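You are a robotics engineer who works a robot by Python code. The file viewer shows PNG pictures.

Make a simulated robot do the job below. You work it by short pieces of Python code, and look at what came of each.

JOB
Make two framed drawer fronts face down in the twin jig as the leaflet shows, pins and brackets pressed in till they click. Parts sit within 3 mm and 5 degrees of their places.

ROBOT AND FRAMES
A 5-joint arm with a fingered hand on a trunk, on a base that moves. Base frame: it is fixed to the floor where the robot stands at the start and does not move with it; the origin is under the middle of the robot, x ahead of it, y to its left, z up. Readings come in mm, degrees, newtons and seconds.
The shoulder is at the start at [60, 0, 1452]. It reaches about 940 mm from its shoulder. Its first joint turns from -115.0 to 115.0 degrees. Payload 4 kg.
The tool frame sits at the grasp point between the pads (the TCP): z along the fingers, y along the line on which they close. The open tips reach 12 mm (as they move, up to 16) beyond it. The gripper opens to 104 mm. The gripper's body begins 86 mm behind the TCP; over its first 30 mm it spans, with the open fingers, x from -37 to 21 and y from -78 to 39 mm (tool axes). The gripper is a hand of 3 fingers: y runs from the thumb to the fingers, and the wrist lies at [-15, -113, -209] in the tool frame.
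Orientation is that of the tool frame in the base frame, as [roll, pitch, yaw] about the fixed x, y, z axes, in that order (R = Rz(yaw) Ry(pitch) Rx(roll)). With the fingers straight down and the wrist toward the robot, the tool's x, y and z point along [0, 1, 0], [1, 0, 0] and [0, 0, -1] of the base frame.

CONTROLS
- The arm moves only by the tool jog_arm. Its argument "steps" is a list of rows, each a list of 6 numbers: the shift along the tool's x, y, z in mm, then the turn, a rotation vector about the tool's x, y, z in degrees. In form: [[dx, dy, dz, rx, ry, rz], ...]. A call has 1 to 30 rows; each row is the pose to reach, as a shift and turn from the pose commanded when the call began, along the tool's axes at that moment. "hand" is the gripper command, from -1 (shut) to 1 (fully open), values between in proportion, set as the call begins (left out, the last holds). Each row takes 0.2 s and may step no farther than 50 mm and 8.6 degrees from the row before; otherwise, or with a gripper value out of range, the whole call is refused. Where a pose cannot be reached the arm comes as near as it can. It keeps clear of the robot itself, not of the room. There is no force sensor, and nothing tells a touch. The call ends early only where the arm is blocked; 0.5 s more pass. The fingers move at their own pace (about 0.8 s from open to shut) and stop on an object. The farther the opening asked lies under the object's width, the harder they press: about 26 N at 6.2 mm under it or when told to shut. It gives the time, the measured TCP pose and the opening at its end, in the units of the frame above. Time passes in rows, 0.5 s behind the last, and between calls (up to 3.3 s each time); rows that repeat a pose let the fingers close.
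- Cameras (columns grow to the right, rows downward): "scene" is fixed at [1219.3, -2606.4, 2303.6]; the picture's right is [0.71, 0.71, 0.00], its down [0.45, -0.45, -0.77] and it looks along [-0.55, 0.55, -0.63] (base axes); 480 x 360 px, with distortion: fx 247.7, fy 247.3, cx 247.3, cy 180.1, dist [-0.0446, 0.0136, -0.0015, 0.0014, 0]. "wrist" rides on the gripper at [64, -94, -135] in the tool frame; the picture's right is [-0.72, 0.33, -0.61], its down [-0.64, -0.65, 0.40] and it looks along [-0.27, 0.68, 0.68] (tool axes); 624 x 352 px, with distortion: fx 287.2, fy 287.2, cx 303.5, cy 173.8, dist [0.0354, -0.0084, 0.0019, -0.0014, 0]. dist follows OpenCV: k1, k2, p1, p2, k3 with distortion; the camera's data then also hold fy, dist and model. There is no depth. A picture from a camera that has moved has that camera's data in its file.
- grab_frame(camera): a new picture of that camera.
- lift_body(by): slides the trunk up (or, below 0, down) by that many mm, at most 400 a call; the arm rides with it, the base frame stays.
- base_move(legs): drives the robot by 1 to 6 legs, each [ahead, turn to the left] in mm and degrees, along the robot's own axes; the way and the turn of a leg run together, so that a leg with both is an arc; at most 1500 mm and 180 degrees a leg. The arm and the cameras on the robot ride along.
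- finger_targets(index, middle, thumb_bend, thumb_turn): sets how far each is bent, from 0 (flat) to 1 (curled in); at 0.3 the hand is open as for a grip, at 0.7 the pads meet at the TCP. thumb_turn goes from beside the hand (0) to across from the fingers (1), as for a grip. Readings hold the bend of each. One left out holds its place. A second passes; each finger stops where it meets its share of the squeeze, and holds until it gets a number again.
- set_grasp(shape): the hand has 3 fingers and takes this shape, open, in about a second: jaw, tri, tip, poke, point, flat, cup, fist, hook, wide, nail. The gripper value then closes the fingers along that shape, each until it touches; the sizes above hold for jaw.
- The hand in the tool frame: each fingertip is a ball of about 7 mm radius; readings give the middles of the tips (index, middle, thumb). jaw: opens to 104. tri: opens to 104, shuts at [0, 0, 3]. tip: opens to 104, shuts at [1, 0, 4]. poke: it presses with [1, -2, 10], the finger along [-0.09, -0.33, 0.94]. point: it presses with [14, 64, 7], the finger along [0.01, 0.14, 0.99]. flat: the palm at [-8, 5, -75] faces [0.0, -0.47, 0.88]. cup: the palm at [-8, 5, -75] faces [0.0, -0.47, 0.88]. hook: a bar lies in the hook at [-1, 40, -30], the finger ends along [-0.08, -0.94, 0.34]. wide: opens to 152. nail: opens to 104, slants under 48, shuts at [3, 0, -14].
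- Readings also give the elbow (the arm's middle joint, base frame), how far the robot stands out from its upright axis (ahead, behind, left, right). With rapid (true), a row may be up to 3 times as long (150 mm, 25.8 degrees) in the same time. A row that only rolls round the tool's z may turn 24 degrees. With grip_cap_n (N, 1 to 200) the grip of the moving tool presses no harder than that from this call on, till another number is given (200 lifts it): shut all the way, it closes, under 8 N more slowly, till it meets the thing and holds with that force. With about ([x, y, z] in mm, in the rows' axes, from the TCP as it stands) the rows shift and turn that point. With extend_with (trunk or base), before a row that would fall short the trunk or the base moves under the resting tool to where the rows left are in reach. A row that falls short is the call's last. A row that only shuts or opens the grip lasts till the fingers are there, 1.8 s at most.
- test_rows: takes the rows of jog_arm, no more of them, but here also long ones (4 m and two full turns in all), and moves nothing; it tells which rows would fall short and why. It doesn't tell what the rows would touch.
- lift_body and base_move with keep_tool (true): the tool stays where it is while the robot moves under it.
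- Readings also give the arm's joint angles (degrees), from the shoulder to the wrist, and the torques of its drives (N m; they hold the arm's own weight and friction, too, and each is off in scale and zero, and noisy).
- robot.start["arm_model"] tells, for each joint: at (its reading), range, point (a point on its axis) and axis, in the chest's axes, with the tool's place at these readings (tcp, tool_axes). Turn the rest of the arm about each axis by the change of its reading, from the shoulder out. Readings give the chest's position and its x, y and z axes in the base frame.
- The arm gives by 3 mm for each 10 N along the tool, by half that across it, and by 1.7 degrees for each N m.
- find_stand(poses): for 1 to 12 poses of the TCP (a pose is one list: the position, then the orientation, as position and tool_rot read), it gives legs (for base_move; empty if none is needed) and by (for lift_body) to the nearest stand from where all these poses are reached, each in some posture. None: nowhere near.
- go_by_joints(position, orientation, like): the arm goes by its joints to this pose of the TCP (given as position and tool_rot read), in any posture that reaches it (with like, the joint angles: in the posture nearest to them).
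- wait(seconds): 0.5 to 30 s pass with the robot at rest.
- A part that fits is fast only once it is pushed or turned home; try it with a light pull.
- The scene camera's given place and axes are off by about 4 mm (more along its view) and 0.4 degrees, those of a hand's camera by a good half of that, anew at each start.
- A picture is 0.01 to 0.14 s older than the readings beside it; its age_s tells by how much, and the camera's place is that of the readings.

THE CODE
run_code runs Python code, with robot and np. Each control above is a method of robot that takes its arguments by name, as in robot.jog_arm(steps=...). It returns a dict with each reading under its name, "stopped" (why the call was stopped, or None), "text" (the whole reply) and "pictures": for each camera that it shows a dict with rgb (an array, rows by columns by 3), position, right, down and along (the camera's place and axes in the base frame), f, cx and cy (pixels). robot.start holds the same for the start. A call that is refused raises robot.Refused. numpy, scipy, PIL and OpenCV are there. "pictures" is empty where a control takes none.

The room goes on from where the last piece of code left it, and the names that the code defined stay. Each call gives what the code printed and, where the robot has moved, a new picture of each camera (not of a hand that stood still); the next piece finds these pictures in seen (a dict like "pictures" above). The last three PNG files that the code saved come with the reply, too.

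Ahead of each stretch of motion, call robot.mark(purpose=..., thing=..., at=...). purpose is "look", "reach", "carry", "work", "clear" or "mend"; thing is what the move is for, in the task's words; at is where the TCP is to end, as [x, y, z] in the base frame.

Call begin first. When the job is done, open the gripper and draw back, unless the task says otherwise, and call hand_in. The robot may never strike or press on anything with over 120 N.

Request:
begin()

```text
The code runs in /workdir/runs/start0.
clock: 0.0
position: [296.9, -140.4, 1019.4]
tool_rot: [-179.9, -0.3, 55.9]
gripper_width: 103.7
shape: jaw
bend: [0.3, 0.3, 0.3, 0.97]
fingertips: [[5.9, 57.8, 2.4], [-10.9, 59.2, 4.7], [-0.2, -58.9, 1.2]]
joint angles: [34.0, 68.2, 0.0, 145.9, 0.0, -71.1, 0.3]
joint torques: [0.05, -13.32, -1.01, 2.31, 0.0, -0.47, 0.06]
elbow: [332.2, -183.8, 1543.1]
trunk travel left (down, up): [-965.0, 25.0]
robot x, y, heading: [2.4, -2.2, -0.0]
stands out: [416.0, 286.0, 326.0, 326.0]
chest position: [1.3, 1.0, 1450.8]
chest axes: [[1.0, 0.0, 0.0], [0.0, 1.0, 0.0], [0.0, 0.0, 1.0]]
at 0 s; pictures: scene, wrist
```

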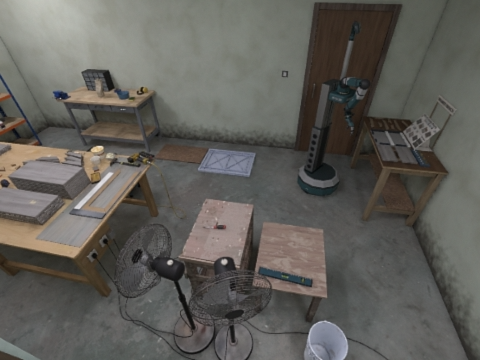

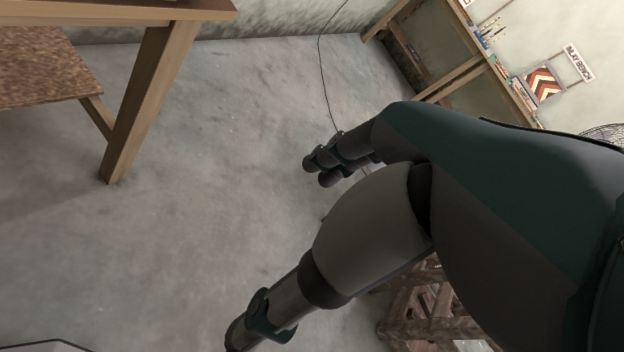

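```python
import pprint
from PIL import Image
s=robot.start
for k,v in s.items():
    if k!='pictures': print(k, ':', v)
for c,p in s['pictures'].items():
    print(c,{k:(v if k!='rgb' else v.shape) for k,v in p.items()})
im=Image.fromarray(s['pictures']['scene']['rgb'])
im.crop((330,70,480,230)).resize((1200,1280),Image.BICUBIC).save('a.png')
```

```text
stopped : None
text : clock: 0.0
position: [296.9, -140.4, 1019.4]
tool_rot: [-179.9, -0.3, 55.9]
gripper_width: 103.7
shape: jaw
bend: [0.3, 0.3, 0.3, 0.97]
fingertips: [[5.9, 57.8, 2.4], [-10.9, 59.2, 4.7], [-0.2, -58.9, 1.2]]
joint angles: [34.0, 68.2, 0.0, 145.9, 0.0, -71.1, 0.3]
joint torques: [0.05, -13.32, -1.01, 2.31, 0.0, -0.47, 0.06]
elbow: [332.2, -183.8, 1543.1]
trunk travel left (down, up): [-965.0, 25.0]
robot x, y, heading: [2.4, -2.2, -0.0]
stands out: [416.0, 286.0, 326.0, 326.0]
chest position: [1.3, 1.0, 1450.8]
chest axes: [[1.0, 0.0, 0.0], [0.0, 1.0, 0.0], [0.0, 0.0, 1.0]]
clock : 0.0
position : [296.9, -140.4, 1019.4]
tool_rot : [-179.9, -0.3, 55.9]
gripper_width : 103.7
shape : jaw
bend : [0.3, 0.3, 0.3, 0.97]
fingertips : [[5.9, 57.8, 2.4], [-10.9, 59.2, 4.7], [-0.2, -58.9, 1.2]]
joint angles : [34.0, 68.2, 0.0, 145.9, 0.0, -71.1, 0.3]
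joint torques : [0.05, -13.32, -1.01, 2.31, 0.0, -0.47, 0.06]
elbow : [332.2, -183.8, 1543.1]
trunk travel left (down, up) : [-965.0, 25.0]
robot x, y, heading : [2.4, -2.2, -0.0]
stands out : [416.0, 286.0, 326.0, 326.0]
chest position : [1.3, 1.0, 1450.8]
chest axes : [[1.0, 0.0, 0.0], [0.0, 1.0, 0.0], [0.0, 0.0, 1.0]]
arm_model : {'at': [33.97, 68.18, 0.0, 145.92, 0.0, -71.09, 0.34], 'range': [[-112.0, 112.0], [-18.0, 155.0], [0.0, 0.0], [2.0, 147.0], [0.0, 0.0], [-115.0, 115.0], [-172.0, 172.0]], 'point': [[60.0, 0.0, -99.9], [60.0, 0.0, 0.1], [138.3, -52.8, 37.9], [332.8, -183.8, 91.5], [305.7, -165.6, -23.4], [193.6, -90.0, -223.1], [228.5, -113.6, -279.0]], 'axis': [[0.0, 0.0, -1.0], [0.5588, 0.8293, 0.0], [0.0, 0.0, 0.0], [0.5588, 0.8293, 0.0], [0.0, 0.0, 0.0], [0.5588, 0.8293, 0.0], [0.4991, -0.3362, -0.7986]], 'slides': [False, False, False, False, False, False, False], 'tcp': [296.3, -140.8, -432.3], 'tool_axes': [[0.5627, 0.8267, 0.0036], [0.8267, -0.5627, 0.0], [0.002, 0.003, -1.0]]}
scene {'position': array([ 1219.3, -2606.4,  2303.6]), 'right': array([0.7053, 0.7089, 0.    ]), 'down': array([ 0.4491, -0.4468, -0.7738]), 'along': array([-0.5485,  0.5457, -0.6335]), 'f': 247.7, 'cx': 247.3, 'cy': 180.1, 'fy': 247.3, 'dist': array([-0.0446,  0.0136, -0.0015,  0.0014,  0.    ]), 'model': 'radial', 'age_s': 0.093, 'rgb': (360, 480, 3)}
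wrist {'position': array([ 253.3,  -33.9, 1157.5]), 'right': array([-0.1361, -0.7798,  0.611 ]), 'down': array([-0.8989, -0.1621, -0.407 ]), 'along': array([ 0.4165, -0.6046, -0.679 ]), 'f': 287.2, 'cx': 303.5, 'cy': 173.8, 'fy': 287.2, 'dist': array([ 0.0354, -0.0084,  0.0019, -0.0014,  0.    ]), 'model': 'radial', 'age_s': 0.022, 'rgb': (352, 624, 3)}
at 0 s; pictures: a.png
```

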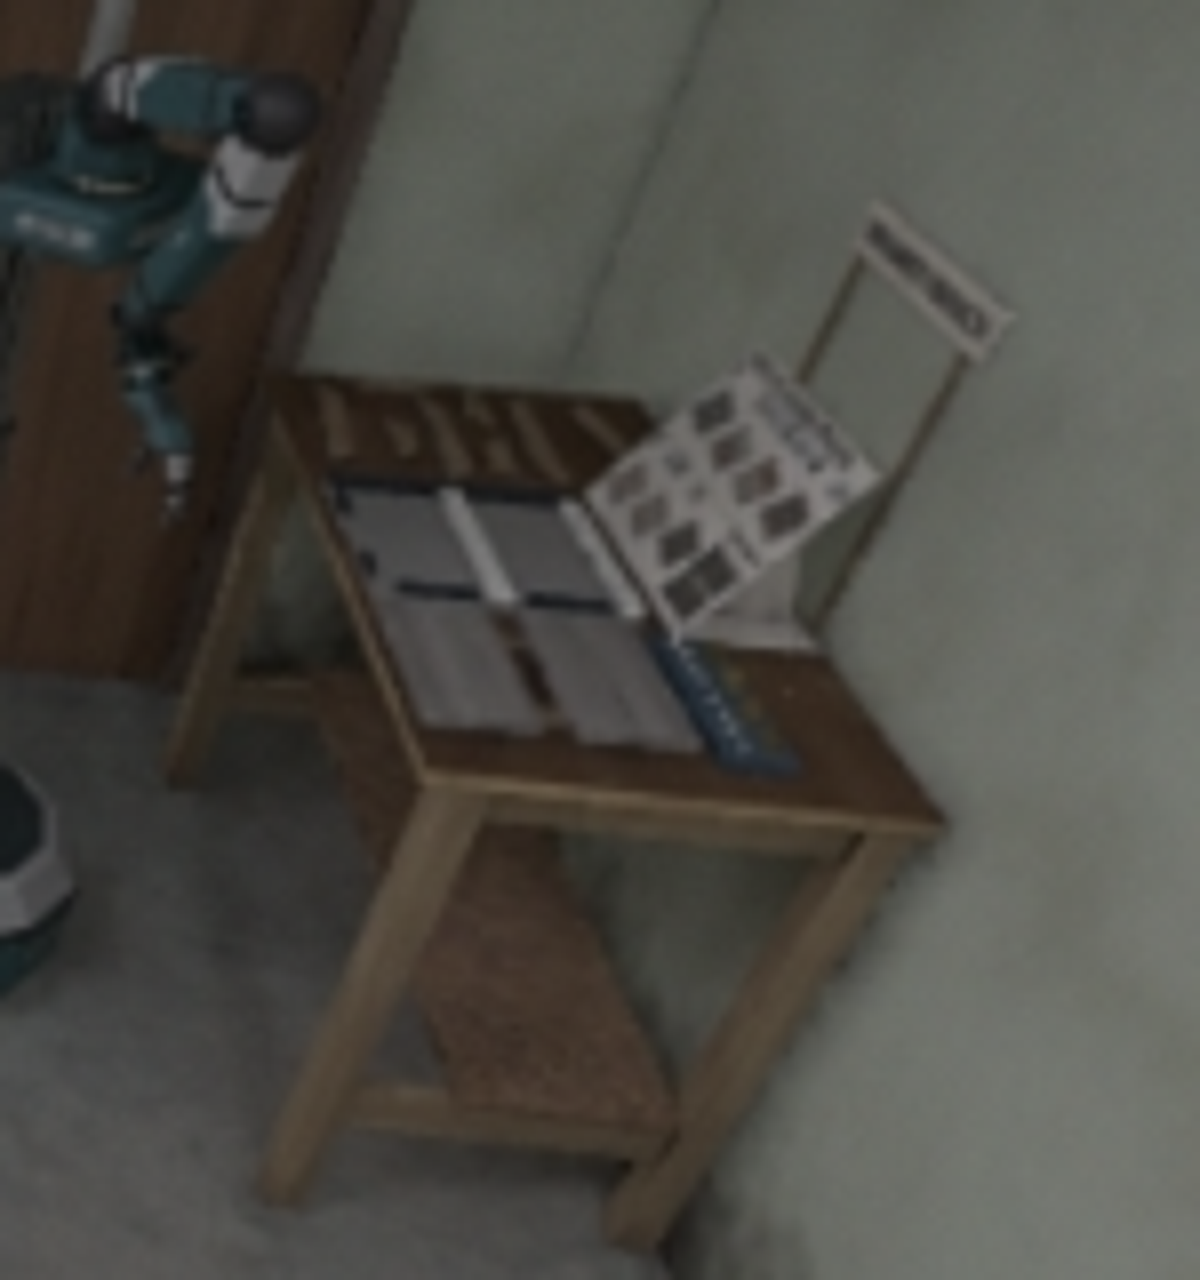

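```python
import cv2
from scipy.spatial.transform import Rotation as Rot
def K_(p): return np.array([[p['f'],0,p['cx']],[0,p.get('fy',p['f']),p['cy']],[0,0,1.]])
def Rc_(p): return np.array([p['right'],p['down'],p['along']],float)
def ray(p,uv):
    n=cv2.undistortPoints(np.array([[uv]],float),K_(p),np.array(p['dist'],float))[0,0]
    d=Rc_(p).T@np.array([n[0],n[1],1.]); return np.array(p['position'],float),d/np.linalg.norm(d)
def onz(p,uv,z):
    o,d=ray(p,uv); return o+d*(z-o[2])/d[2]
def proj(p,P):
    P=np.atleast_2d(np.array(P,float)); Q=(P-np.array(p['position']))@Rc_(p).T
    return cv2.projectPoints(Q,np.zeros(3),np.zeros(3),K_(p),np.array(p['dist'],float))[0][:,0]
sc=s['pictures']['scene']; w0=s['pictures']['wrist']
f=lambda x,y:(330+x/8-0.5,70+y/8-0.5)
for n,xy in dict(fl=(185,780),fr=(285,1200),br=(635,1245)).items(): print(n,onz(sc,f(*xy),0).round())
for z in (700,750,800,850,900):
    print(z,[onz(sc,f(*xy),z).round()[:2] for xy in [(272,378),(425,775),(945,822),(640,400)]])
print(onz(w0,(112,183),0))
for z in (700,750,800,850,900): print(onz(w0,(238,11),z))
```

```text
fl [167. 786.   0.]
fr [ 801. -134.    0.]
br [1227.  157.    0.]
700 [array([  -3., 1079.]), array([719.,   6.]), array([1271.,  408.]), array([ 525., 1493.])]
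750 [array([ 35., 964.]), array([734., -76.]), array([1270.,  314.]), array([ 547., 1365.])]
800 [array([ 73., 849.]), array([ 750., -157.]), array([1268.,  220.]), array([ 569., 1237.])]
850 [array([111., 734.]), array([ 766., -239.]), array([1266.,  126.]), array([ 590., 1109.])]
900 [array([149., 619.]), array([ 781., -320.]), array([1265.,   32.]), array([612., 982.])]
[ 759.99810933 -137.86121518    0.        ]
[ 994.11682073 -296.82430427  700.        ]
[ 913.15323377 -268.08940763  750.        ]
[ 832.1896468  -239.35451099  800.        ]
[ 751.22605984 -210.61961434  850.        ]
[ 670.26247287 -181.8847177   900.        ]
at 0 s; pictures: none, as the robot has not moved
```

```python
im.crop((280,10,400,210)).resize((840,1400),Image.BICUBIC).point(lambda v:min(255,int(v*1.7))).save('a.png')
AM=s['arm_model']
JI=[0,1,3,5,6]
def fk_chest(q):
    # q: 5 joint angles -> (p,R) in the chest frame
    R=np.eye(3); t=np.zeros(3)
    for k,j in enumerate(JI):
        a=np.array(AM['axis'][j]);a=a/np.linalg.norm(a); p=np.array(AM['point'][j])
        Rj=Rot.from_rotvec(a*np.radians(q[k]-AM['at'][j])).as_matrix()
        t=t+R@(p-Rj@p); R=R@Rj
    R0=Rot.from_matrix(np.array(AM['tool_axes']).T).as_matrix()
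    return R@np.array(AM['tcp'])+t, R@R0
p,R=fk_chest([0,0,0,0,0]); print(p.round(1)); print(R.round(3))
p,R=fk_chest([0,68.18,145.92,-71.09,0]); print(p.round(1)); print(R.round(3))
U=np.array([.83,.558,0]);V=np.array([-.558,.83,0])
for n,xy,z in [('leafLL',(590,495),880),('leafLR',(678,640),880),('jigFL',(330,475),850),('jigBL',(580,500),850),('jigFR',(385,600),850),('pan',(420,722),860),('pan2',(700,750),860),('tray',(730,772),860),('tray2',(800,772),860),('bar',(325,385),860),('bar',(340,452),860),('barb',(620,445),860)]:
    P=onz(sc,f(*xy),z); print(n,round(P@U),round(P@V))
print([m for m in dir(robot) if not m.startswith('_')])
```

```text
[ 95.3  15.1 929.5]
[[ 0.    -0.799  0.602]
 [ 1.     0.     0.   ]
 [-0.     0.602  0.799]]
[ 334.6   15.1 -432.4]
[[-0.  1. -0.]
 [ 1.  0.  0.]
 [ 0. -0. -1.]]
leafLL 897 148
leafLR 897 -271
jigFL 534 195
jigBL 905 190
jigFR 540 -187
pan 515 -518
pan2 859 -513
tray 881 -557
tray2 970 -540
bar 580 514
bar 558 260
barb 1014 382
['Refused', 'start']
at 0 s; pictures: a.png
```

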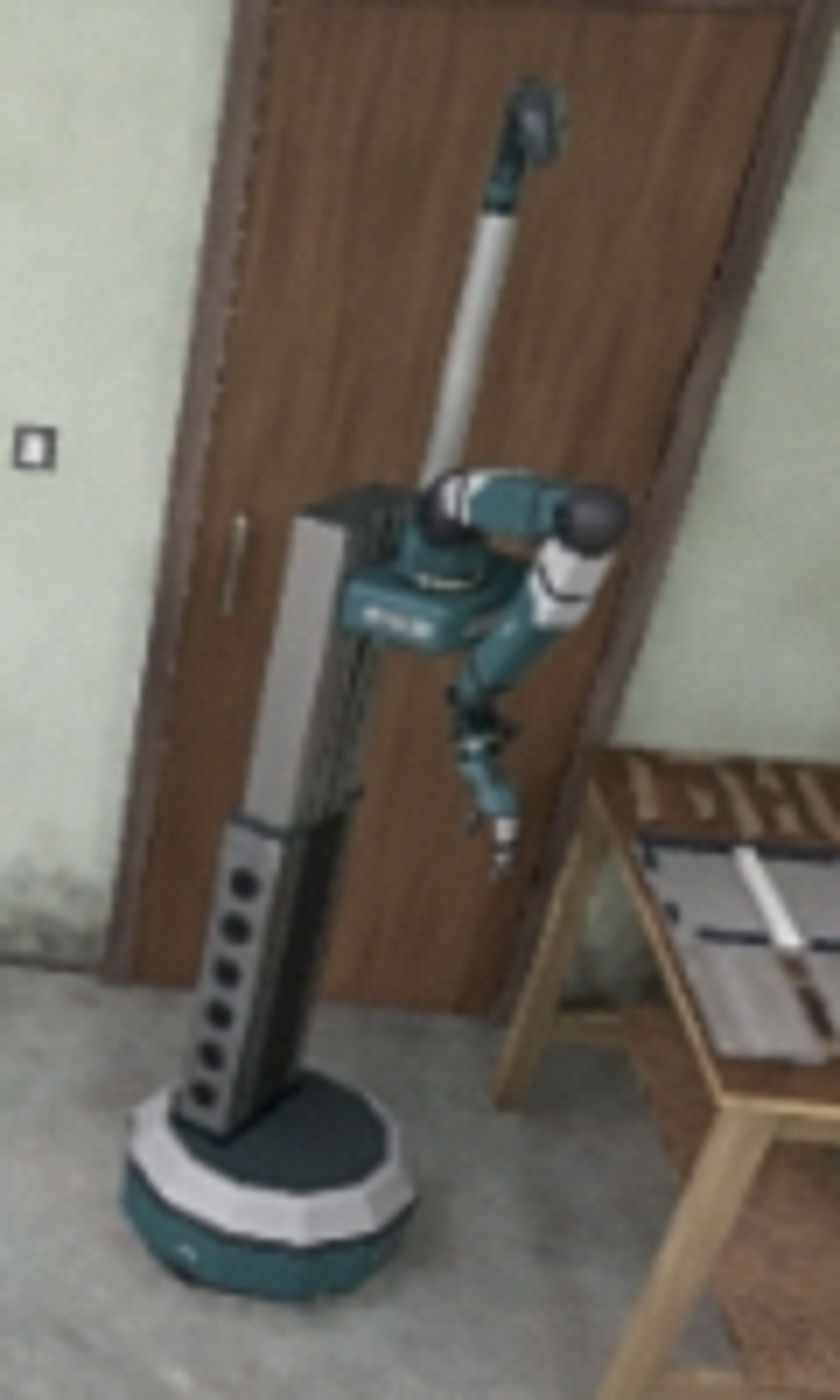

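```python
from scipy.optimize import least_squares
def Rrpy(r): return Rot.from_euler('xyz',r,degrees=True).as_matrix()
def rpy(R): return Rot.from_matrix(R).as_euler('xyz',degrees=True)
last=s
Rt=Rrpy(s['tool_rot']); pt=np.array(s['position'])
CAMP=Rt.T@(w0['position']-pt); CAMR=Rc_(w0)@Rt
print(CAMP.round(1),CAMR.round(4))
def camat(p,R):
    c=dict(w0); c['position']=p+R@CAMP; M=CAMR@R.T; c['right'],c['down'],c['along']=M; return c
def chest(r): return np.array(r['chest position']),np.array(r['chest axes']).T
def q_of(r): return np.array(r['joint angles'])[JI]
def fk(q,r=None):
    c,C=chest(r or last); p,R=fk_chest(q); return c+C@p,C@R
LO=np.array([-112,-18,2,-115,-172.]);HI=np.array([112,155,147,115,172.])
def ik(p,R,r=None,q0=None,wr=5.):
    q0=q_of(r or last) if q0 is None else q0
    def res(q):
        a,B=fk(q,r); return np.r_[a-p,wr*np.degrees(Rot.from_matrix(B@R.T).as_rotvec())]
    o=least_squares(res,np.clip(q0,LO+.01,HI-.01),bounds=(LO,HI)); return o.x,np.linalg.norm(o.fun[:3]),np.linalg.norm(o.fun[3:])/wr
HANDPOLY=np.array([(303,160),(340,132),(390,102),(430,102),(624,150),(624,352),(490,352),(435,250),(345,300),(290,335),(225,352),(245,300),(300,262),(330,205),(318,180)],np.int32)
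def T(u,v,z): return U*u+V*v+np.array([0,0,z])
def preview(c,polys,name=None):
    img=np.full((352,624,3),255,np.uint8); cv2.fillPoly(img,[HANDPOLY],(190,190,190))
    for pl,col in polys:
        pl=np.array(pl,float); pts=np.concatenate([np.linspace(pl[i],pl[(i+1)%len(pl)],40) for i in range(len(pl))])
        Q=(pts-c['position'])@Rc_(c).T; ok=(Q[:,2]>1)&(np.hypot(Q[:,0],Q[:,1])<1.6*Q[:,2])
        if ok.any():
            for a in proj(c,pts[ok]): cv2.circle(img,(int(a[0]),int(a[1])),1,col,-1)
    return img
def rect(u0,u1,v0,v1,z): return [T(u0,v0,z),T(u1,v0,z),T(u1,v1,z),T(u0,v1,z)]
for z in (1050,1100,1150,1200): 
    print(z,[(round(P@U),round(P@V)) for P in (onz(sc,f(757,355),z),onz(sc,f(882,470),z))])
polys=[(rect(503,1125,-626,547,850),(120,60,0)),(rect(534,905,-187,195,850),(0,0,255)),(rect(515,860,-518,-200,850),(100,100,100)),(rect(881,970,-550,-250,850),(0,160,160)),(rect(550,1030,250,520,850),(255,120,0)),([T(900,148,880),T(900,-271,880),T(1080,-271,1150),T(1080,148,1150)],(255,0,0))]
ims=[]
for q in [(-10,50,115,-40,0),(-20,55,115,-45,0),(0,50,110,-30,0),(-10,50,110,-25,30),(-34,45,110,-20,40),(-34,45,110,-20,-40)]:
    p,R=fk(q); print(q,p.round(),round(p@U),round(p@V),rpy(R).round()); ims.append(preview(camat(p,R),polys))
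Image.fromarray(np.vstack([np.hstack(ims[i:i+2]) for i in (0,2,4)])).save('a.png')
```

```text
[  64.5  -96.1 -137.6] [[-0.7188  0.3234 -0.6153]
 [-0.6403 -0.6528  0.4048]
 [-0.2707  0.685   0.6764]]
1050 [(1125, 327), (1164, -46)]
1100 [(1062, 200), (1100, -157)]
1150 [(1000, 74), (1036, -269)]
1200 [(937, -53), (972, -380)]
(-10, 50, 115, -40, 0) [ 634.  117. 1144.] 592 -257 [162.  -0. 100.]
(-20, 55, 115, -45, 0) [ 592.  210. 1108.] 609 -156 [162.  -0. 110.]
(0, 50, 110, -30, 0) [ 659.   16. 1142.] 556 -355 [167.  -0.  90.]
(-10, 50, 110, -25, 30) [ 638.  134. 1137.] 604 -245 [176. -21.  78.]
(-34, 45, 110, -20, 40) [ 543.  367. 1180.] 656 2 [180. -27.  93.]
(-34, 45, 110, -20, -40) [ 557.  322. 1166.] 642 -44 [180.  27. 155.]
at 0 s; pictures: a.png
```

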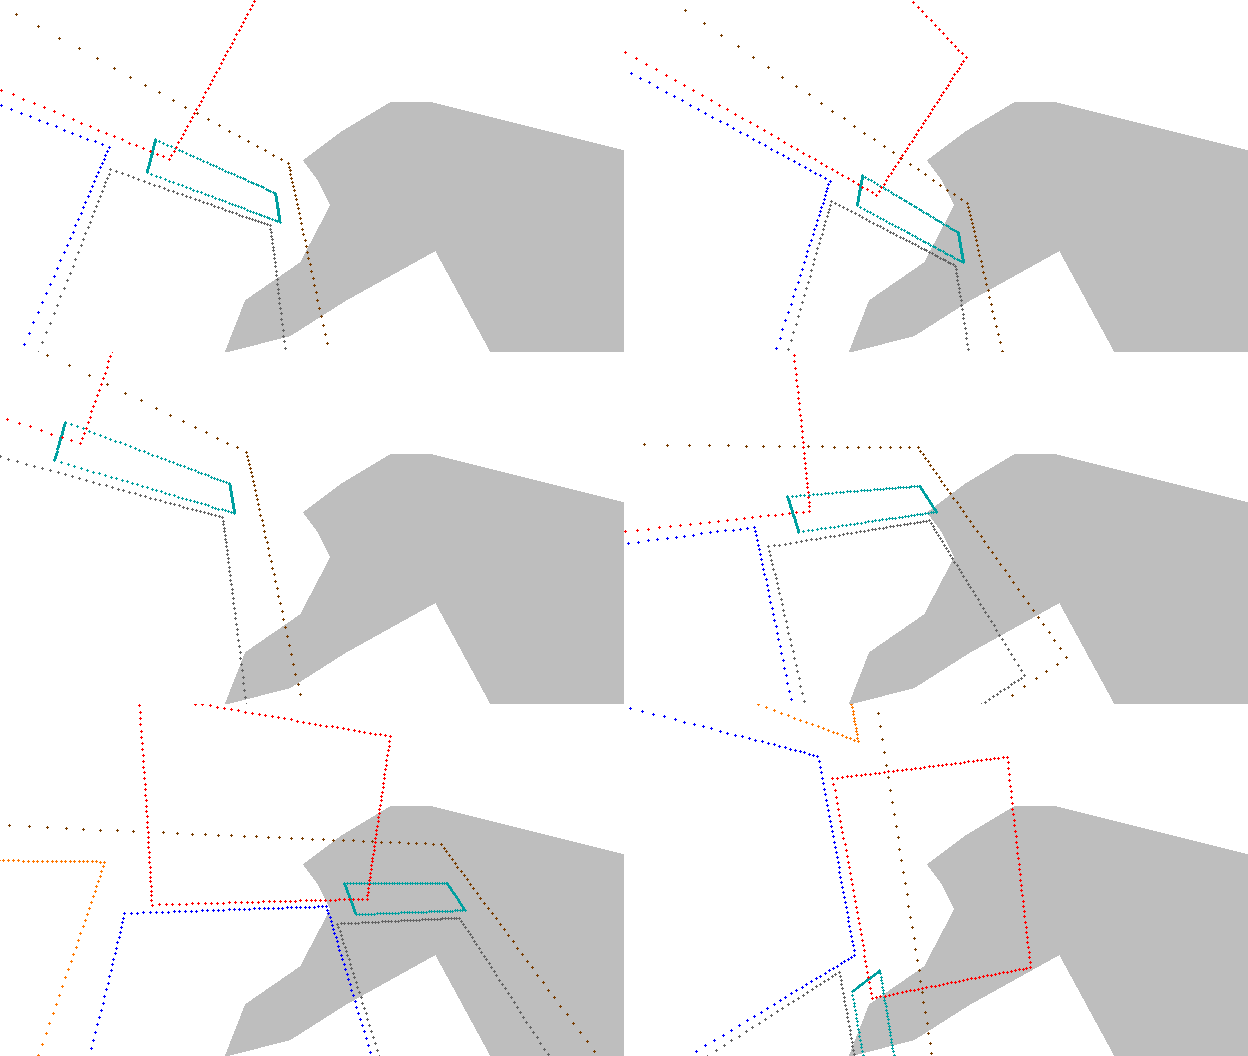

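```python
HM=np.zeros((352,624),np.uint8); cv2.fillPoly(HM,[HANDPOLY],1)
def vis(c,pts,m=6):
    Q=(pts-c['position'])@Rc_(c).T; ok=(Q[:,2]>1)&(np.hypot(Q[:,0],Q[:,1])<1.6*Q[:,2])
    n=Q[:,:2]/np.maximum(Q[:,2:],1); a=n*287.2*(1+.035*(n**2).sum(1,keepdims=True))+[303.5,173.8]
    ok&=(a[:,0]>m)&(a[:,0]<623-m)&(a[:,1]>m)&(a[:,1]<351-m)
    ai=np.clip(a,0,[623,351]).astype(int); return ok&(HM[ai[:,1],ai[:,0]]==0),a
def grid(a,b,c,n=7): return np.array([a+(b-a)*i+(c-a)*j for i in np.linspace(0,1,n) for j in np.linspace(0,1,n)])
LEAF=[T(925,210,865),T(925,-200,865),T(1080,-200,1105),T(1080,210,1105)]
polys[-1]=(LEAF,(255,0,0))
gl=grid(LEAF[0],LEAF[1],LEAF[3]); gj=grid(T(534,-190,850),T(905,-190,850),T(534,195,850)); gb=grid(T(550,250,850),T(1030,250,850),T(550,520,850))
rng=np.random.default_rng(0); best=[]
for i in range(15000):
    q=rng.uniform([-50,20,60,-90,-20],[10,90,146,20,80]); p,R=fk(q)
    if p[2]<1000 or p@U>850: continue
    c=camat(p,R); ol,a=vis(c,gl); oj,aj=vis(c,gj)
    if ol.mean()<1: continue
    ar=cv2.contourArea(cv2.convexHull(a.astype(np.float32)))
    best.append((ar,oj.mean(),q))
ims=[]
for key in (lambda b:b[0],lambda b:b[0]*(b[1]>.99),lambda b:b[0]*b[1]**2,lambda b:b[0]*b[1]):
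    b=max(best,key=key); p,R=fk(b[2]); print(round(b[0]),b[1],b[2].round(),round(p@U),round(p@V),round(p[2]),rpy(R).round()); ims.append(preview(camat(p,R),polys))
Image.fromarray(np.vstack([np.hstack(ims[i:i+2]) for i in (0,2)])).save('a.png')
def rows_from(p0,R0,poses):
    return [np.r_[R0.T@(p-p0),np.degrees(Rot.from_matrix(R0.T@R).as_rotvec())].round(3).tolist() for p,R in poses]
q0=q_of(s); q1=b[2]
p0,R0=fk(q0)
rows=rows_from(p0,R0,[fk(q0+(q1-q0)*t) for t in np.linspace(0,1,21)[1:]])
print(robot.test_rows(steps=rows)['text'])
for d in (1,2,4,8): print(d,robot.test_rows(steps=[[0,0,0,0,0,d]])['text'])
```

```text
41763 0.14285714285714285 [-27.  38. 110. -25.  39.] 699 -75 1270 [167. -32.  94.]
38597 0.30612244897959184 [-34.  60. 116. -68. -17.] 644 -31 1134 [145.  16. 129.]
28166 0.8367346938775511 [-29.  57. 143. -76.  42.] 463 -31 1118 [168. -34.  93.]
28166 0.8367346938775511 [-29.  57. 143. -76.  42.] 463 -31 1118 [168. -34.  93.]
every row is in reach
fingertips at the last pose, as now bent (base frame): [[458.0, 235.0, 1129.0], [459.0, 221.0, 1119.0], [343.0, 237.0, 1107.0]]
1 every row is in reach
fingertips at the last pose, as now bent (base frame): [[347.0, -169.0, 1016.0], [338.0, -184.0, 1015.0], [248.0, -107.0, 1017.0]]
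2 every row is in reach
fingertips at the last pose, as now bent (base frame): [[347.0, -170.0, 1016.0], [337.0, -184.0, 1015.0], [249.0, -106.0, 1017.0]]
4 would fall short: row 1 (row 1: joint 3 at its end (1 is at the shoulder); short by 1.0 mm and 3.0 degrees; no clear posture reaches the last pose from here; it does with the tool turned by [19.0, 24.0, 0.0] degrees about the base axes; with extend_with the robot looks for a place from which the rows are in reach)
fingertips at the last pose, as now bent (base frame): [[346.0, -172.0, 1016.0], [336.0, -186.0, 1015.0], [250.0, -104.0, 1017.0]]
8 would fall short: row 1 (row 1: joint 3 at its end (1 is at the shoulder); short by 1.0 mm and 7.0 degrees; no clear posture reaches the last pose from here; with extend_with the robot looks for a place from which the rows are in reach)
fingertips at the last pose, as now bent (base frame): [[343.0, -175.0, 1016.0], [333.0, -189.0, 1015.0], [253.0, -101.0, 1017.0]]
at 0 s; pictures: scene, wrist, a.png
```

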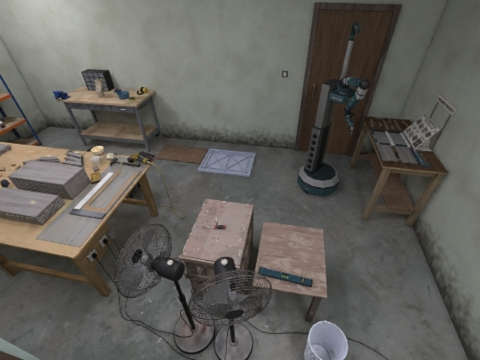

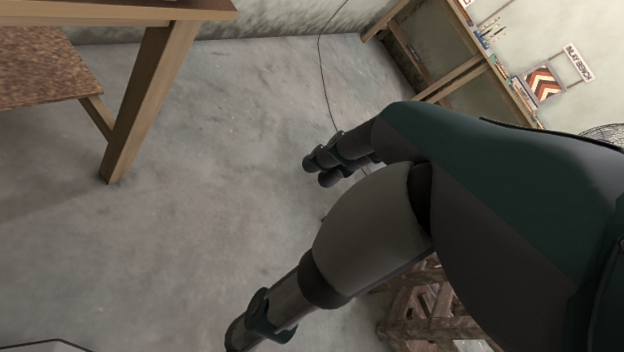

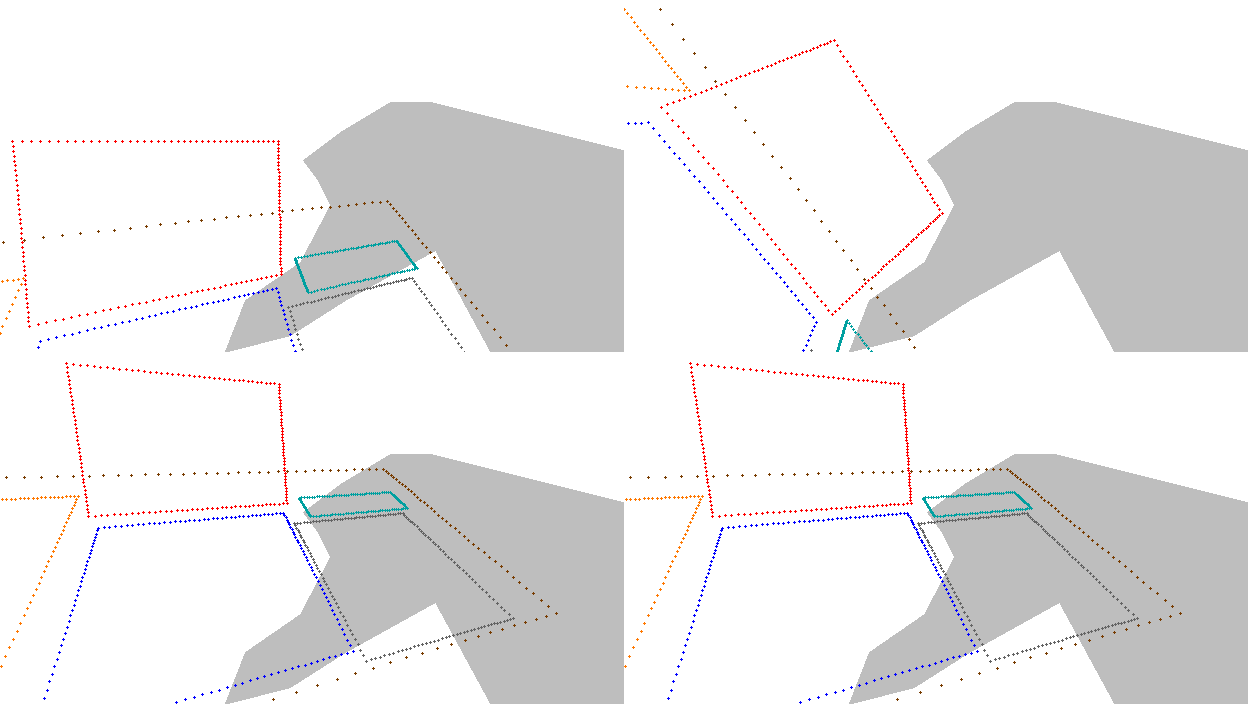

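```python
PICS=[]
def note_(r,tag=''):
    global last
    last=r
    if r.get('stopped'): print('STOPPED',r['stopped'])
    if r.get('pictures') and 'wrist' in r['pictures']:
        c=dict(r['pictures']['wrist']); c['tag']=tag; c['r']={k:v for k,v in r.items() if k not in('pictures',)}; PICS.append(c)
    return r
def pose(r=None):
    r=r or last; return np.array(r['position'],float),Rrpy(r['tool_rot'])
def ease(n): 
    t=np.linspace(0,1,n+1)[1:]; return 0.5*t+0.5*(3*t*t-2*t**3)
def qpath(q0,q1,step=40,ang=7):
    for n in range(1,61):
        ps=[fk(q0)]+[fk(q0+(q1-q0)*t) for t in ease(n)]
        if all(np.linalg.norm(a[0]-b[0])<step and np.degrees(Rot.from_matrix(a[1].T@b[1]).magnitude())<ang for a,b in zip(ps,ps[1:])): return ps
def goq(q1,tag='',**kw):
    ps=qpath(q_of(last),np.array(q1,float)); rows=rows_from(*ps[0],ps[1:])
    return note_(robot.jog_arm(steps=rows,**kw),tag)
def show(c,name='a.png',box=None,k=2,gain=1):
    I=Image.fromarray(np.clip(c['rgb'].astype(float)*gain,0,255).astype(np.uint8))
    if box: I=I.crop(box)
    I.resize((int(I.width*k),int(I.height*k)),Image.BICUBIC).save(name)
robot.mark(purpose='look',thing='leaflet, jig and parts',at=fk([-29,57,143,-76,42])[0].round().tolist())
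r=goq([-4,60,143,-75,30],'ov1'); print(r['text'])
r=goq([-29,57,143,-76,42],'ov2'); print(r['text'])
show(PICS[0],'a.png',k=2.5); show(PICS[1],'b.png',k=2.5)
```

```text
clock: 2.3
position: [436.4, 58.0, 1084.8]
tool_rot: [168.8, -23.1, 74.7]
gripper_width: 103.7
shape: jaw
bend: [0.3, 0.3, 0.3, 0.97]
fingertips: [[5.9, 57.8, 2.4], [-10.9, 59.2, 4.7], [-0.2, -58.9, 1.2]]
joint angles: [-4.0, 60.0, 0.0, 143.2, 0.0, -75.3, 29.8]
joint torques: [-0.34, -13.62, -1.17, 0.07, -0.03, -0.78, 0.1]
elbow: [372.0, 21.9, 1589.6]
joints allow a turn about the tool's z of: [0.0, 0.0]
trunk travel left (down, up): [-965.0, 25.0]
robot x, y, heading: [2.4, -2.2, -0.0]
stands out: [504.0, 286.0, 326.0, 326.0]
chest position: [1.4, 1.3, 1450.8]
chest axes: [[1.0, 0.0, -0.0001], [0.0, 1.0, -0.0002], [0.0001, 0.0002, 1.0]]
clock: 4.0
position: [399.1, 228.0, 1114.6]
tool_rot: [169.4, -33.8, 92.0]
gripper_width: 103.7
shape: jaw
bend: [0.3, 0.3, 0.3, 0.97]
fingertips: [[5.9, 57.8, 2.4], [-10.9, 59.2, 4.7], [-0.2, -58.9, 1.2]]
joint angles: [-28.9, 56.8, 0.0, 142.9, 0.0, -75.8, 42.2]
joint torques: [-0.33, -14.09, -0.93, -0.64, 0.06, -0.63, 0.08]
elbow: [326.7, 147.2, 1603.9]
joints allow a turn about the tool's z of: [0.0, 0.0]
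trunk travel left (down, up): [-965.0, 25.0]
robot x, y, heading: [2.4, -2.2, -0.0]
stands out: [471.0, 286.0, 326.0, 326.0]
chest position: [1.4, 1.3, 1450.8]
chest axes: [[1.0, 0.0, -0.0001], [0.0, 1.0, -0.0002], [0.0001, 0.0002, 1.0]]
Traceback (most recent call last):
  File "code6", line 28, in <module>
    show(PICS[0],'a.png',k=2.5); show(PICS[1],'b.png',k=2.5)
         ~~~~^^^
IndexError: list index out of range
at 4 s; pictures: scene, wrist
```

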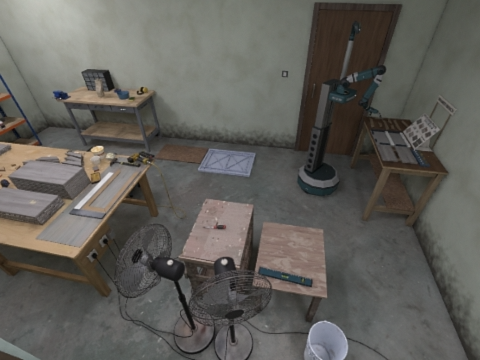

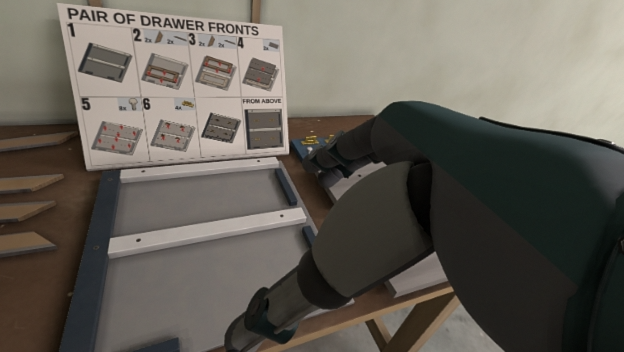

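```python
def snap(tag='',n=1):
    rs=[robot.grab_frame(camera='wrist') for _ in range(n)]
    r=rs[-1]; c=dict(r['pictures']['wrist']); c['tag']=tag; c['r']=dict(last)
    if n>1: c['rgb']=np.mean([x['pictures']['wrist']['rgb'] for x in rs],0).round().astype(np.uint8)
    PICS.append(c); return c
r=robot.grab_frame(camera='wrist'); print(r['text'], r.keys())
c=snap('ov2')
print(np.abs(c['rgb'].astype(int)-r['pictures']['wrist']['rgb']).mean())
show(c,'a.png',box=(50,0,300,180),k=6); show(c,'b.png',k=2.5,gain=1.3)
```

```text
taken dict_keys(['stopped', 'text', 'taken', 'pictures'])
13.812260222416473
at 4 s; pictures: a.png, b.png
```

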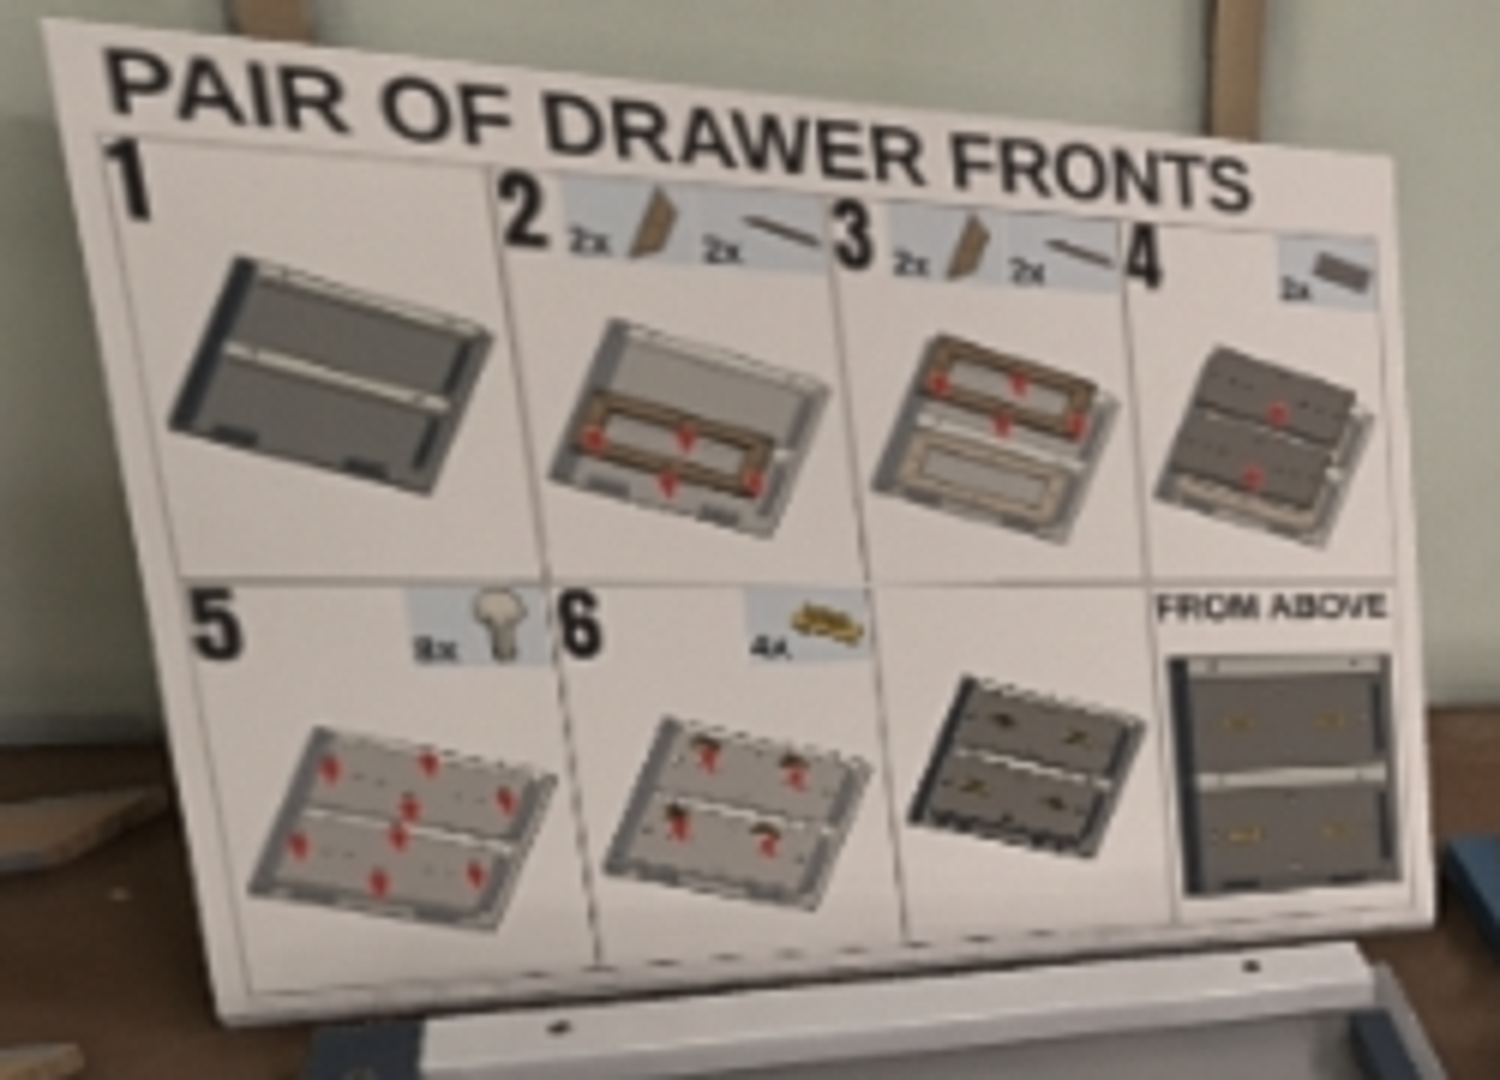

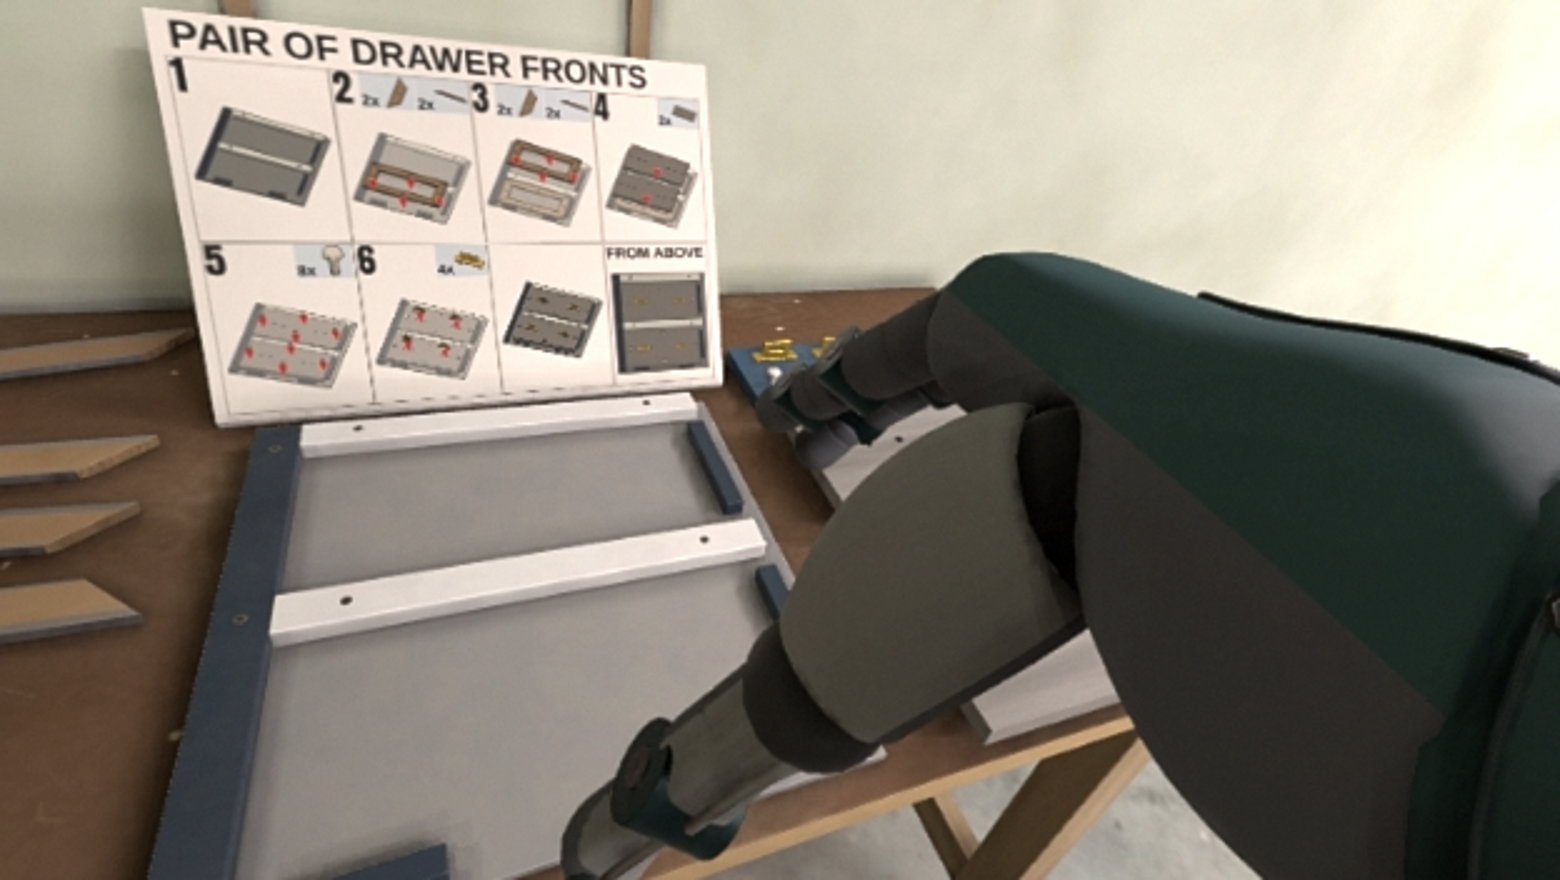

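```python
import time
def tri(obs):
    A=np.zeros((3,3));b=np.zeros(3);L=[]
    for c,uv in obs:
        o,d=ray(c,uv); M=np.eye(3)-np.outer(d,d); A+=M;b+=M@o;L.append((o,M))
    P=np.linalg.solve(A,b); return P,[round(float(np.linalg.norm(M@(P-o))),1) for o,M in L]
def uvz(P): return np.array([P@U,P@V,P[2]]).round(1)
g=lambda x,y:((x+.5)/2.5-.5,(y+.5)/2.5-.5)
c=PICS[0]
for n,a,b_ in [('lTL',(143,8),(757,355)),('lTR',(706,66),(882,470)),('lBR',(722,385),(678,640)),('lBL',(218,427),(590,495)),('tblBR',(935,289),(945,822)),('barR',(762,530),(510,600))]:
    P,e=tri([(c,g(*a)),(sc,f(*b_))]); print(n,uvz(P),e)
for z in (830,840,850):
  print(z,[uvz(onz(c,g(*a),z))[:2] for a in [(660,850),(1120,705),(0,312),(935,289)]])
scs=[robot.grab_frame(camera='scene')['pictures']['scene'] for _ in range(12)]
avg=np.mean([x['rgb'] for x in scs],0)
Image.fromarray(np.clip(avg*2.2,0,255).astype(np.uint8)).crop((345,105,455,235)).resize((1100,1300),Image.LANCZOS).save('a.png')
```

```text
lTL [1066.5  209.6 1102. ] [5.3, 5.3]
lTR [1070.3 -207.8 1115.3] [7.0, 7.0]
lBR [ 925.9 -213.7  846.2] [2.4, 2.4]
lBL [922.  210.1 845.3] [5.8, 5.8]
tblBR [1126.  -594.7  843.9] [1.3, 1.3]
barR [ 706.5 -175.4  861.9] [2.2, 2.2]
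830 [array([515.7, -52.7]), array([ 520., -387.]), array([1136.1,  408.4]), array([1149.9, -614.4])]
840 [array([511.8, -51. ]), array([ 516. , -377.3]), array([1117.3,  399.1]), array([1130.8, -599.3])]
850 [array([507.8, -49.3]), array([ 512. , -367.6]), array([1098.6,  389.7]), array([1111.7, -584.1])]
at 4 s; pictures: a.png
```

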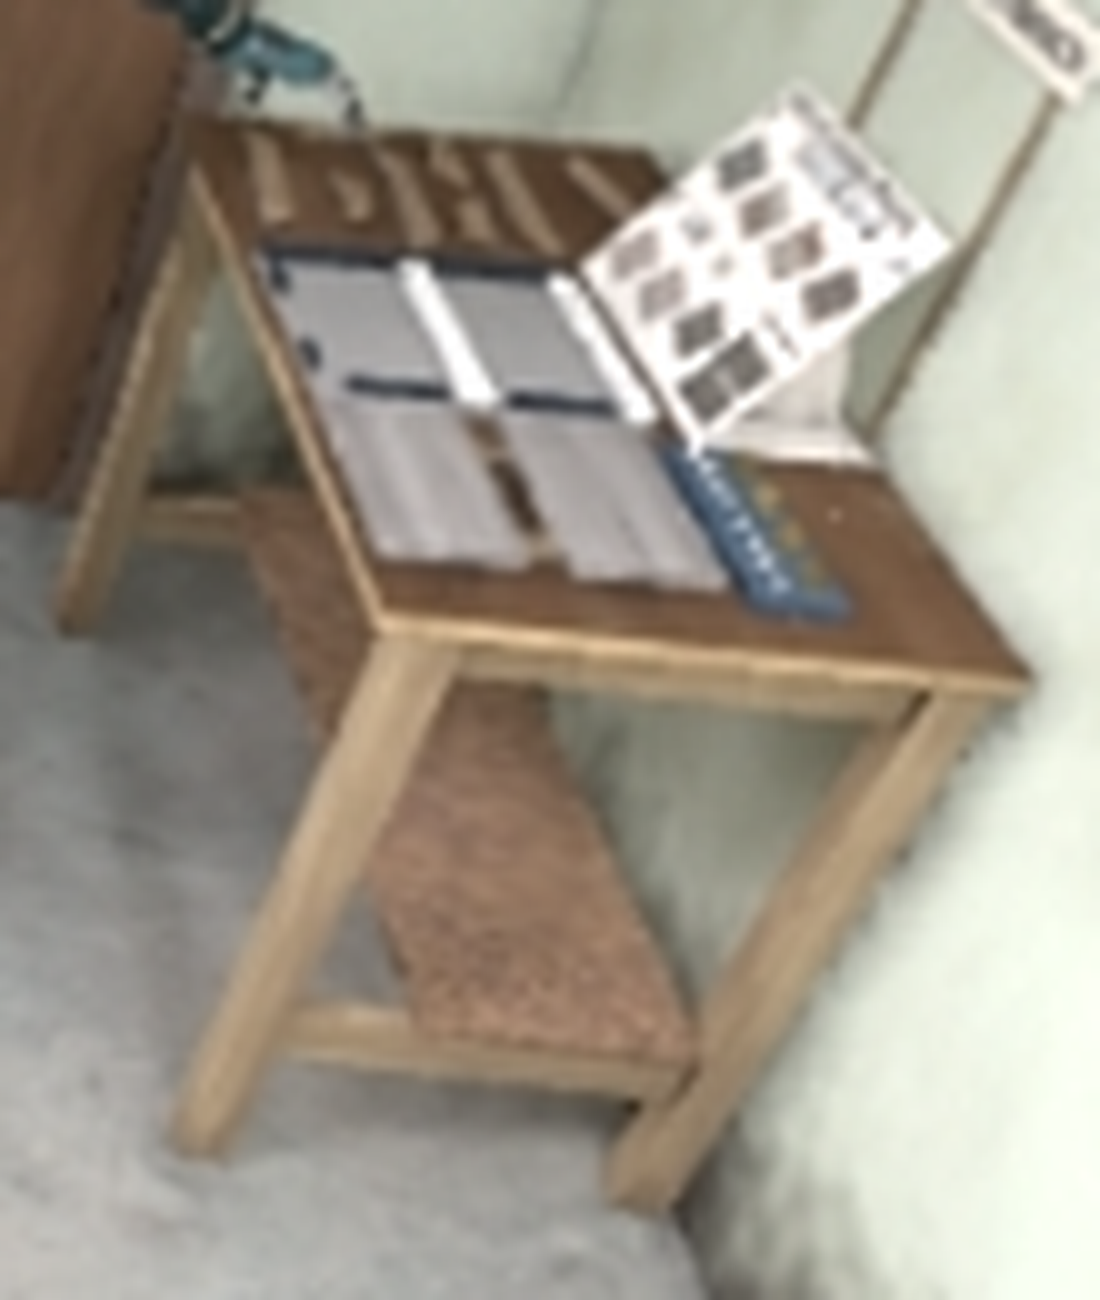

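```python
for a in [(295,150),(350,156),(240,145),(180,137),(425,235),(445,290)]: print(a,uvz(onz(sc,a,0)))
h=lambda x,y:(345+(x+.5)/10-.5,105+(y+.5)/10-.5)
for n,a,z in [('legFL',(80,630),0),('legFR',(205,1155),0),('legBR',(650,1210),0)]+[('shelf',(415,1035),z) for z in (150,200,250)]+[('shelfB',(690,1060),z) for z in (150,200,250)]:print(n,uvz(onz(sc,h(*a),z)))
polys=[(rect(510,1125,-600,600,840),(120,60,0)),(rect(520,915,-187,195,845),(0,0,255)),(rect(520,860,-518,-200,850),(100,100,100)),(rect(881,990,-550,-250,850),(0,160,160)),(rect(550,1060,230,580,845),(255,120,0)),(LEAF,(255,0,0))]
gb=grid(T(550,230,845),T(1060,230,845),T(550,580,845))
best=[]
for i in range(25000):
    q=rng.uniform([-75,20,40,-115,-100],[-20,90,146,20,100]); p,R=fk(q)
    if p[2]<980 or p@U>850: continue
    c=camat(p,R); o,a=vis(c,gb)
    if o.mean()<1: continue
    far=cv2.contourArea(cv2.convexHull(a[28:].astype(np.float32)))
    best.append((cv2.contourArea(cv2.convexHull(a.astype(np.float32))),far,q))
ims=[]
for b in sorted(best,key=lambda b:-b[0])[:2]+sorted(best,key=lambda b:-b[1])[:4]:
    p,R=fk(b[2]); print(round(b[0]),round(b[1]),b[2].round(),uvz(p),rpy(R).round()); ims.append(preview(camat(p,R),polys))
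Image.fromarray(np.vstack([np.hstack(ims[i:i+2]) for i in (0,2,4)])).save('a.png')
```

```text
(295, 150) [-342.8  882.4    0. ]
(350, 156) [574.4 877.1   0. ]
(240, 145) [-1310.1   858.2     0. ]
(180, 137) [-2478.6   923.1     0. ]
(425, 235) [1250.  -680.6    0. ]
(445, 290) [ 1212.5 -1366.4     0. ]
legFL [574.3 544.    0. ]
legFR [ 588.1 -568.     0. ]
legBR [1111.8 -559.8    0. ]
shelf [ 807.4 -464.9  150. ]
shelf [ 778.3 -520.1  200. ]
shelf [ 749.3 -575.3  250. ]
shelfB [1130.2 -446.7  150. ]
shelfB [1093.7 -502.4  200. ]
shelfB [1057.2 -558.   250. ]
55377 11466 [-56.  53. 120. -28.  73.] [ 510.6  191.6 1087.4] [-155.  -33.   77.]
47415 10805 [-58.  44. 116. -11.  72.] [ 535.4  228.8 1153.6] [-154.  -30.   79.]
47211 11745 [-55.  36. 123.  -7.  74.] [ 511.4  187.3 1180.9] [-151.  -27.   73.]
55377 11466 [-56.  53. 120. -28.  73.] [ 510.6  191.6 1087.4] [-155.  -33.   77.]
38785 10836 [-56.  30. 123.  -1.  99.] [ 527.   196.  1230.4] [-138.  -28.   46.]
47415 10805 [-58.  44. 116. -11.  72.] [ 535.4  228.8 1153.6] [-154.  -30.   79.]
at 4 s; pictures: a.png
```

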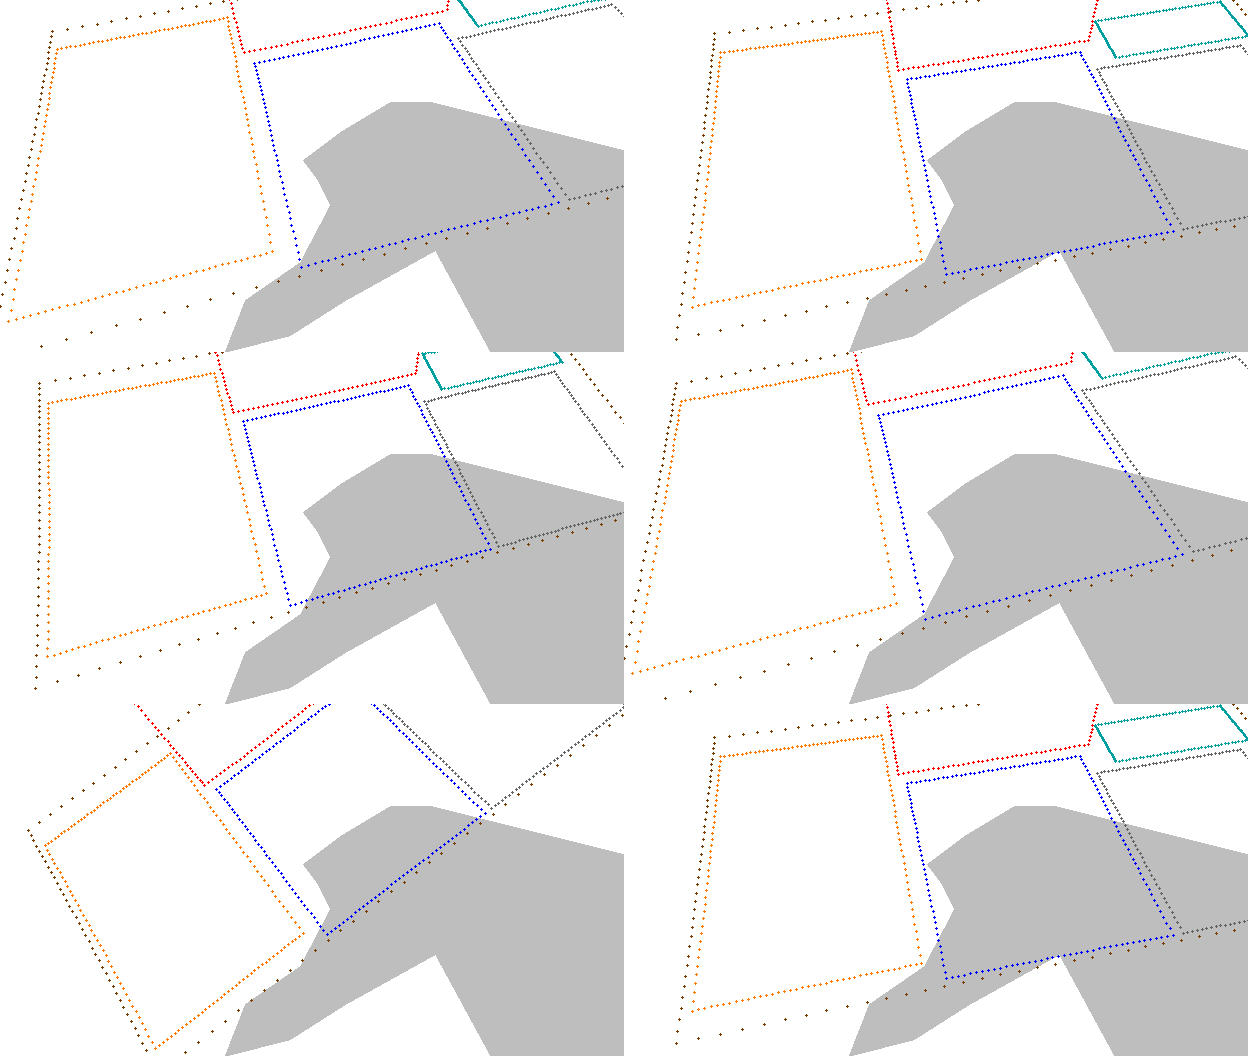

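```python
q=[-56,52,116,-27,72]
robot.mark(purpose='look',thing='frame strips',at=fk(q)[0].round().tolist())
r=goq(q); print(r['position'],r['tool_rot'],r['joint angles'],fk(q_of(r))[0].round(1),rpy(fk(q_of(r))[1]).round(1))
c=snap('strips',4); show(c,'a.png',k=2.5,gain=1.3); show(c,'b.png',box=(0,0,300,330),k=4,gain=1.5)
```

```text
[335.6, 479.2, 1110.1] [-157.2, -36.9, 79.0] [-56.1, 52.3, 0.0, 115.9, 0.0, -27.4, 71.9] [ 337.3  480.8 1109. ] [-157.2  -36.9   79. ]
at 6 s; pictures: scene, wrist, a.png, b.png
```

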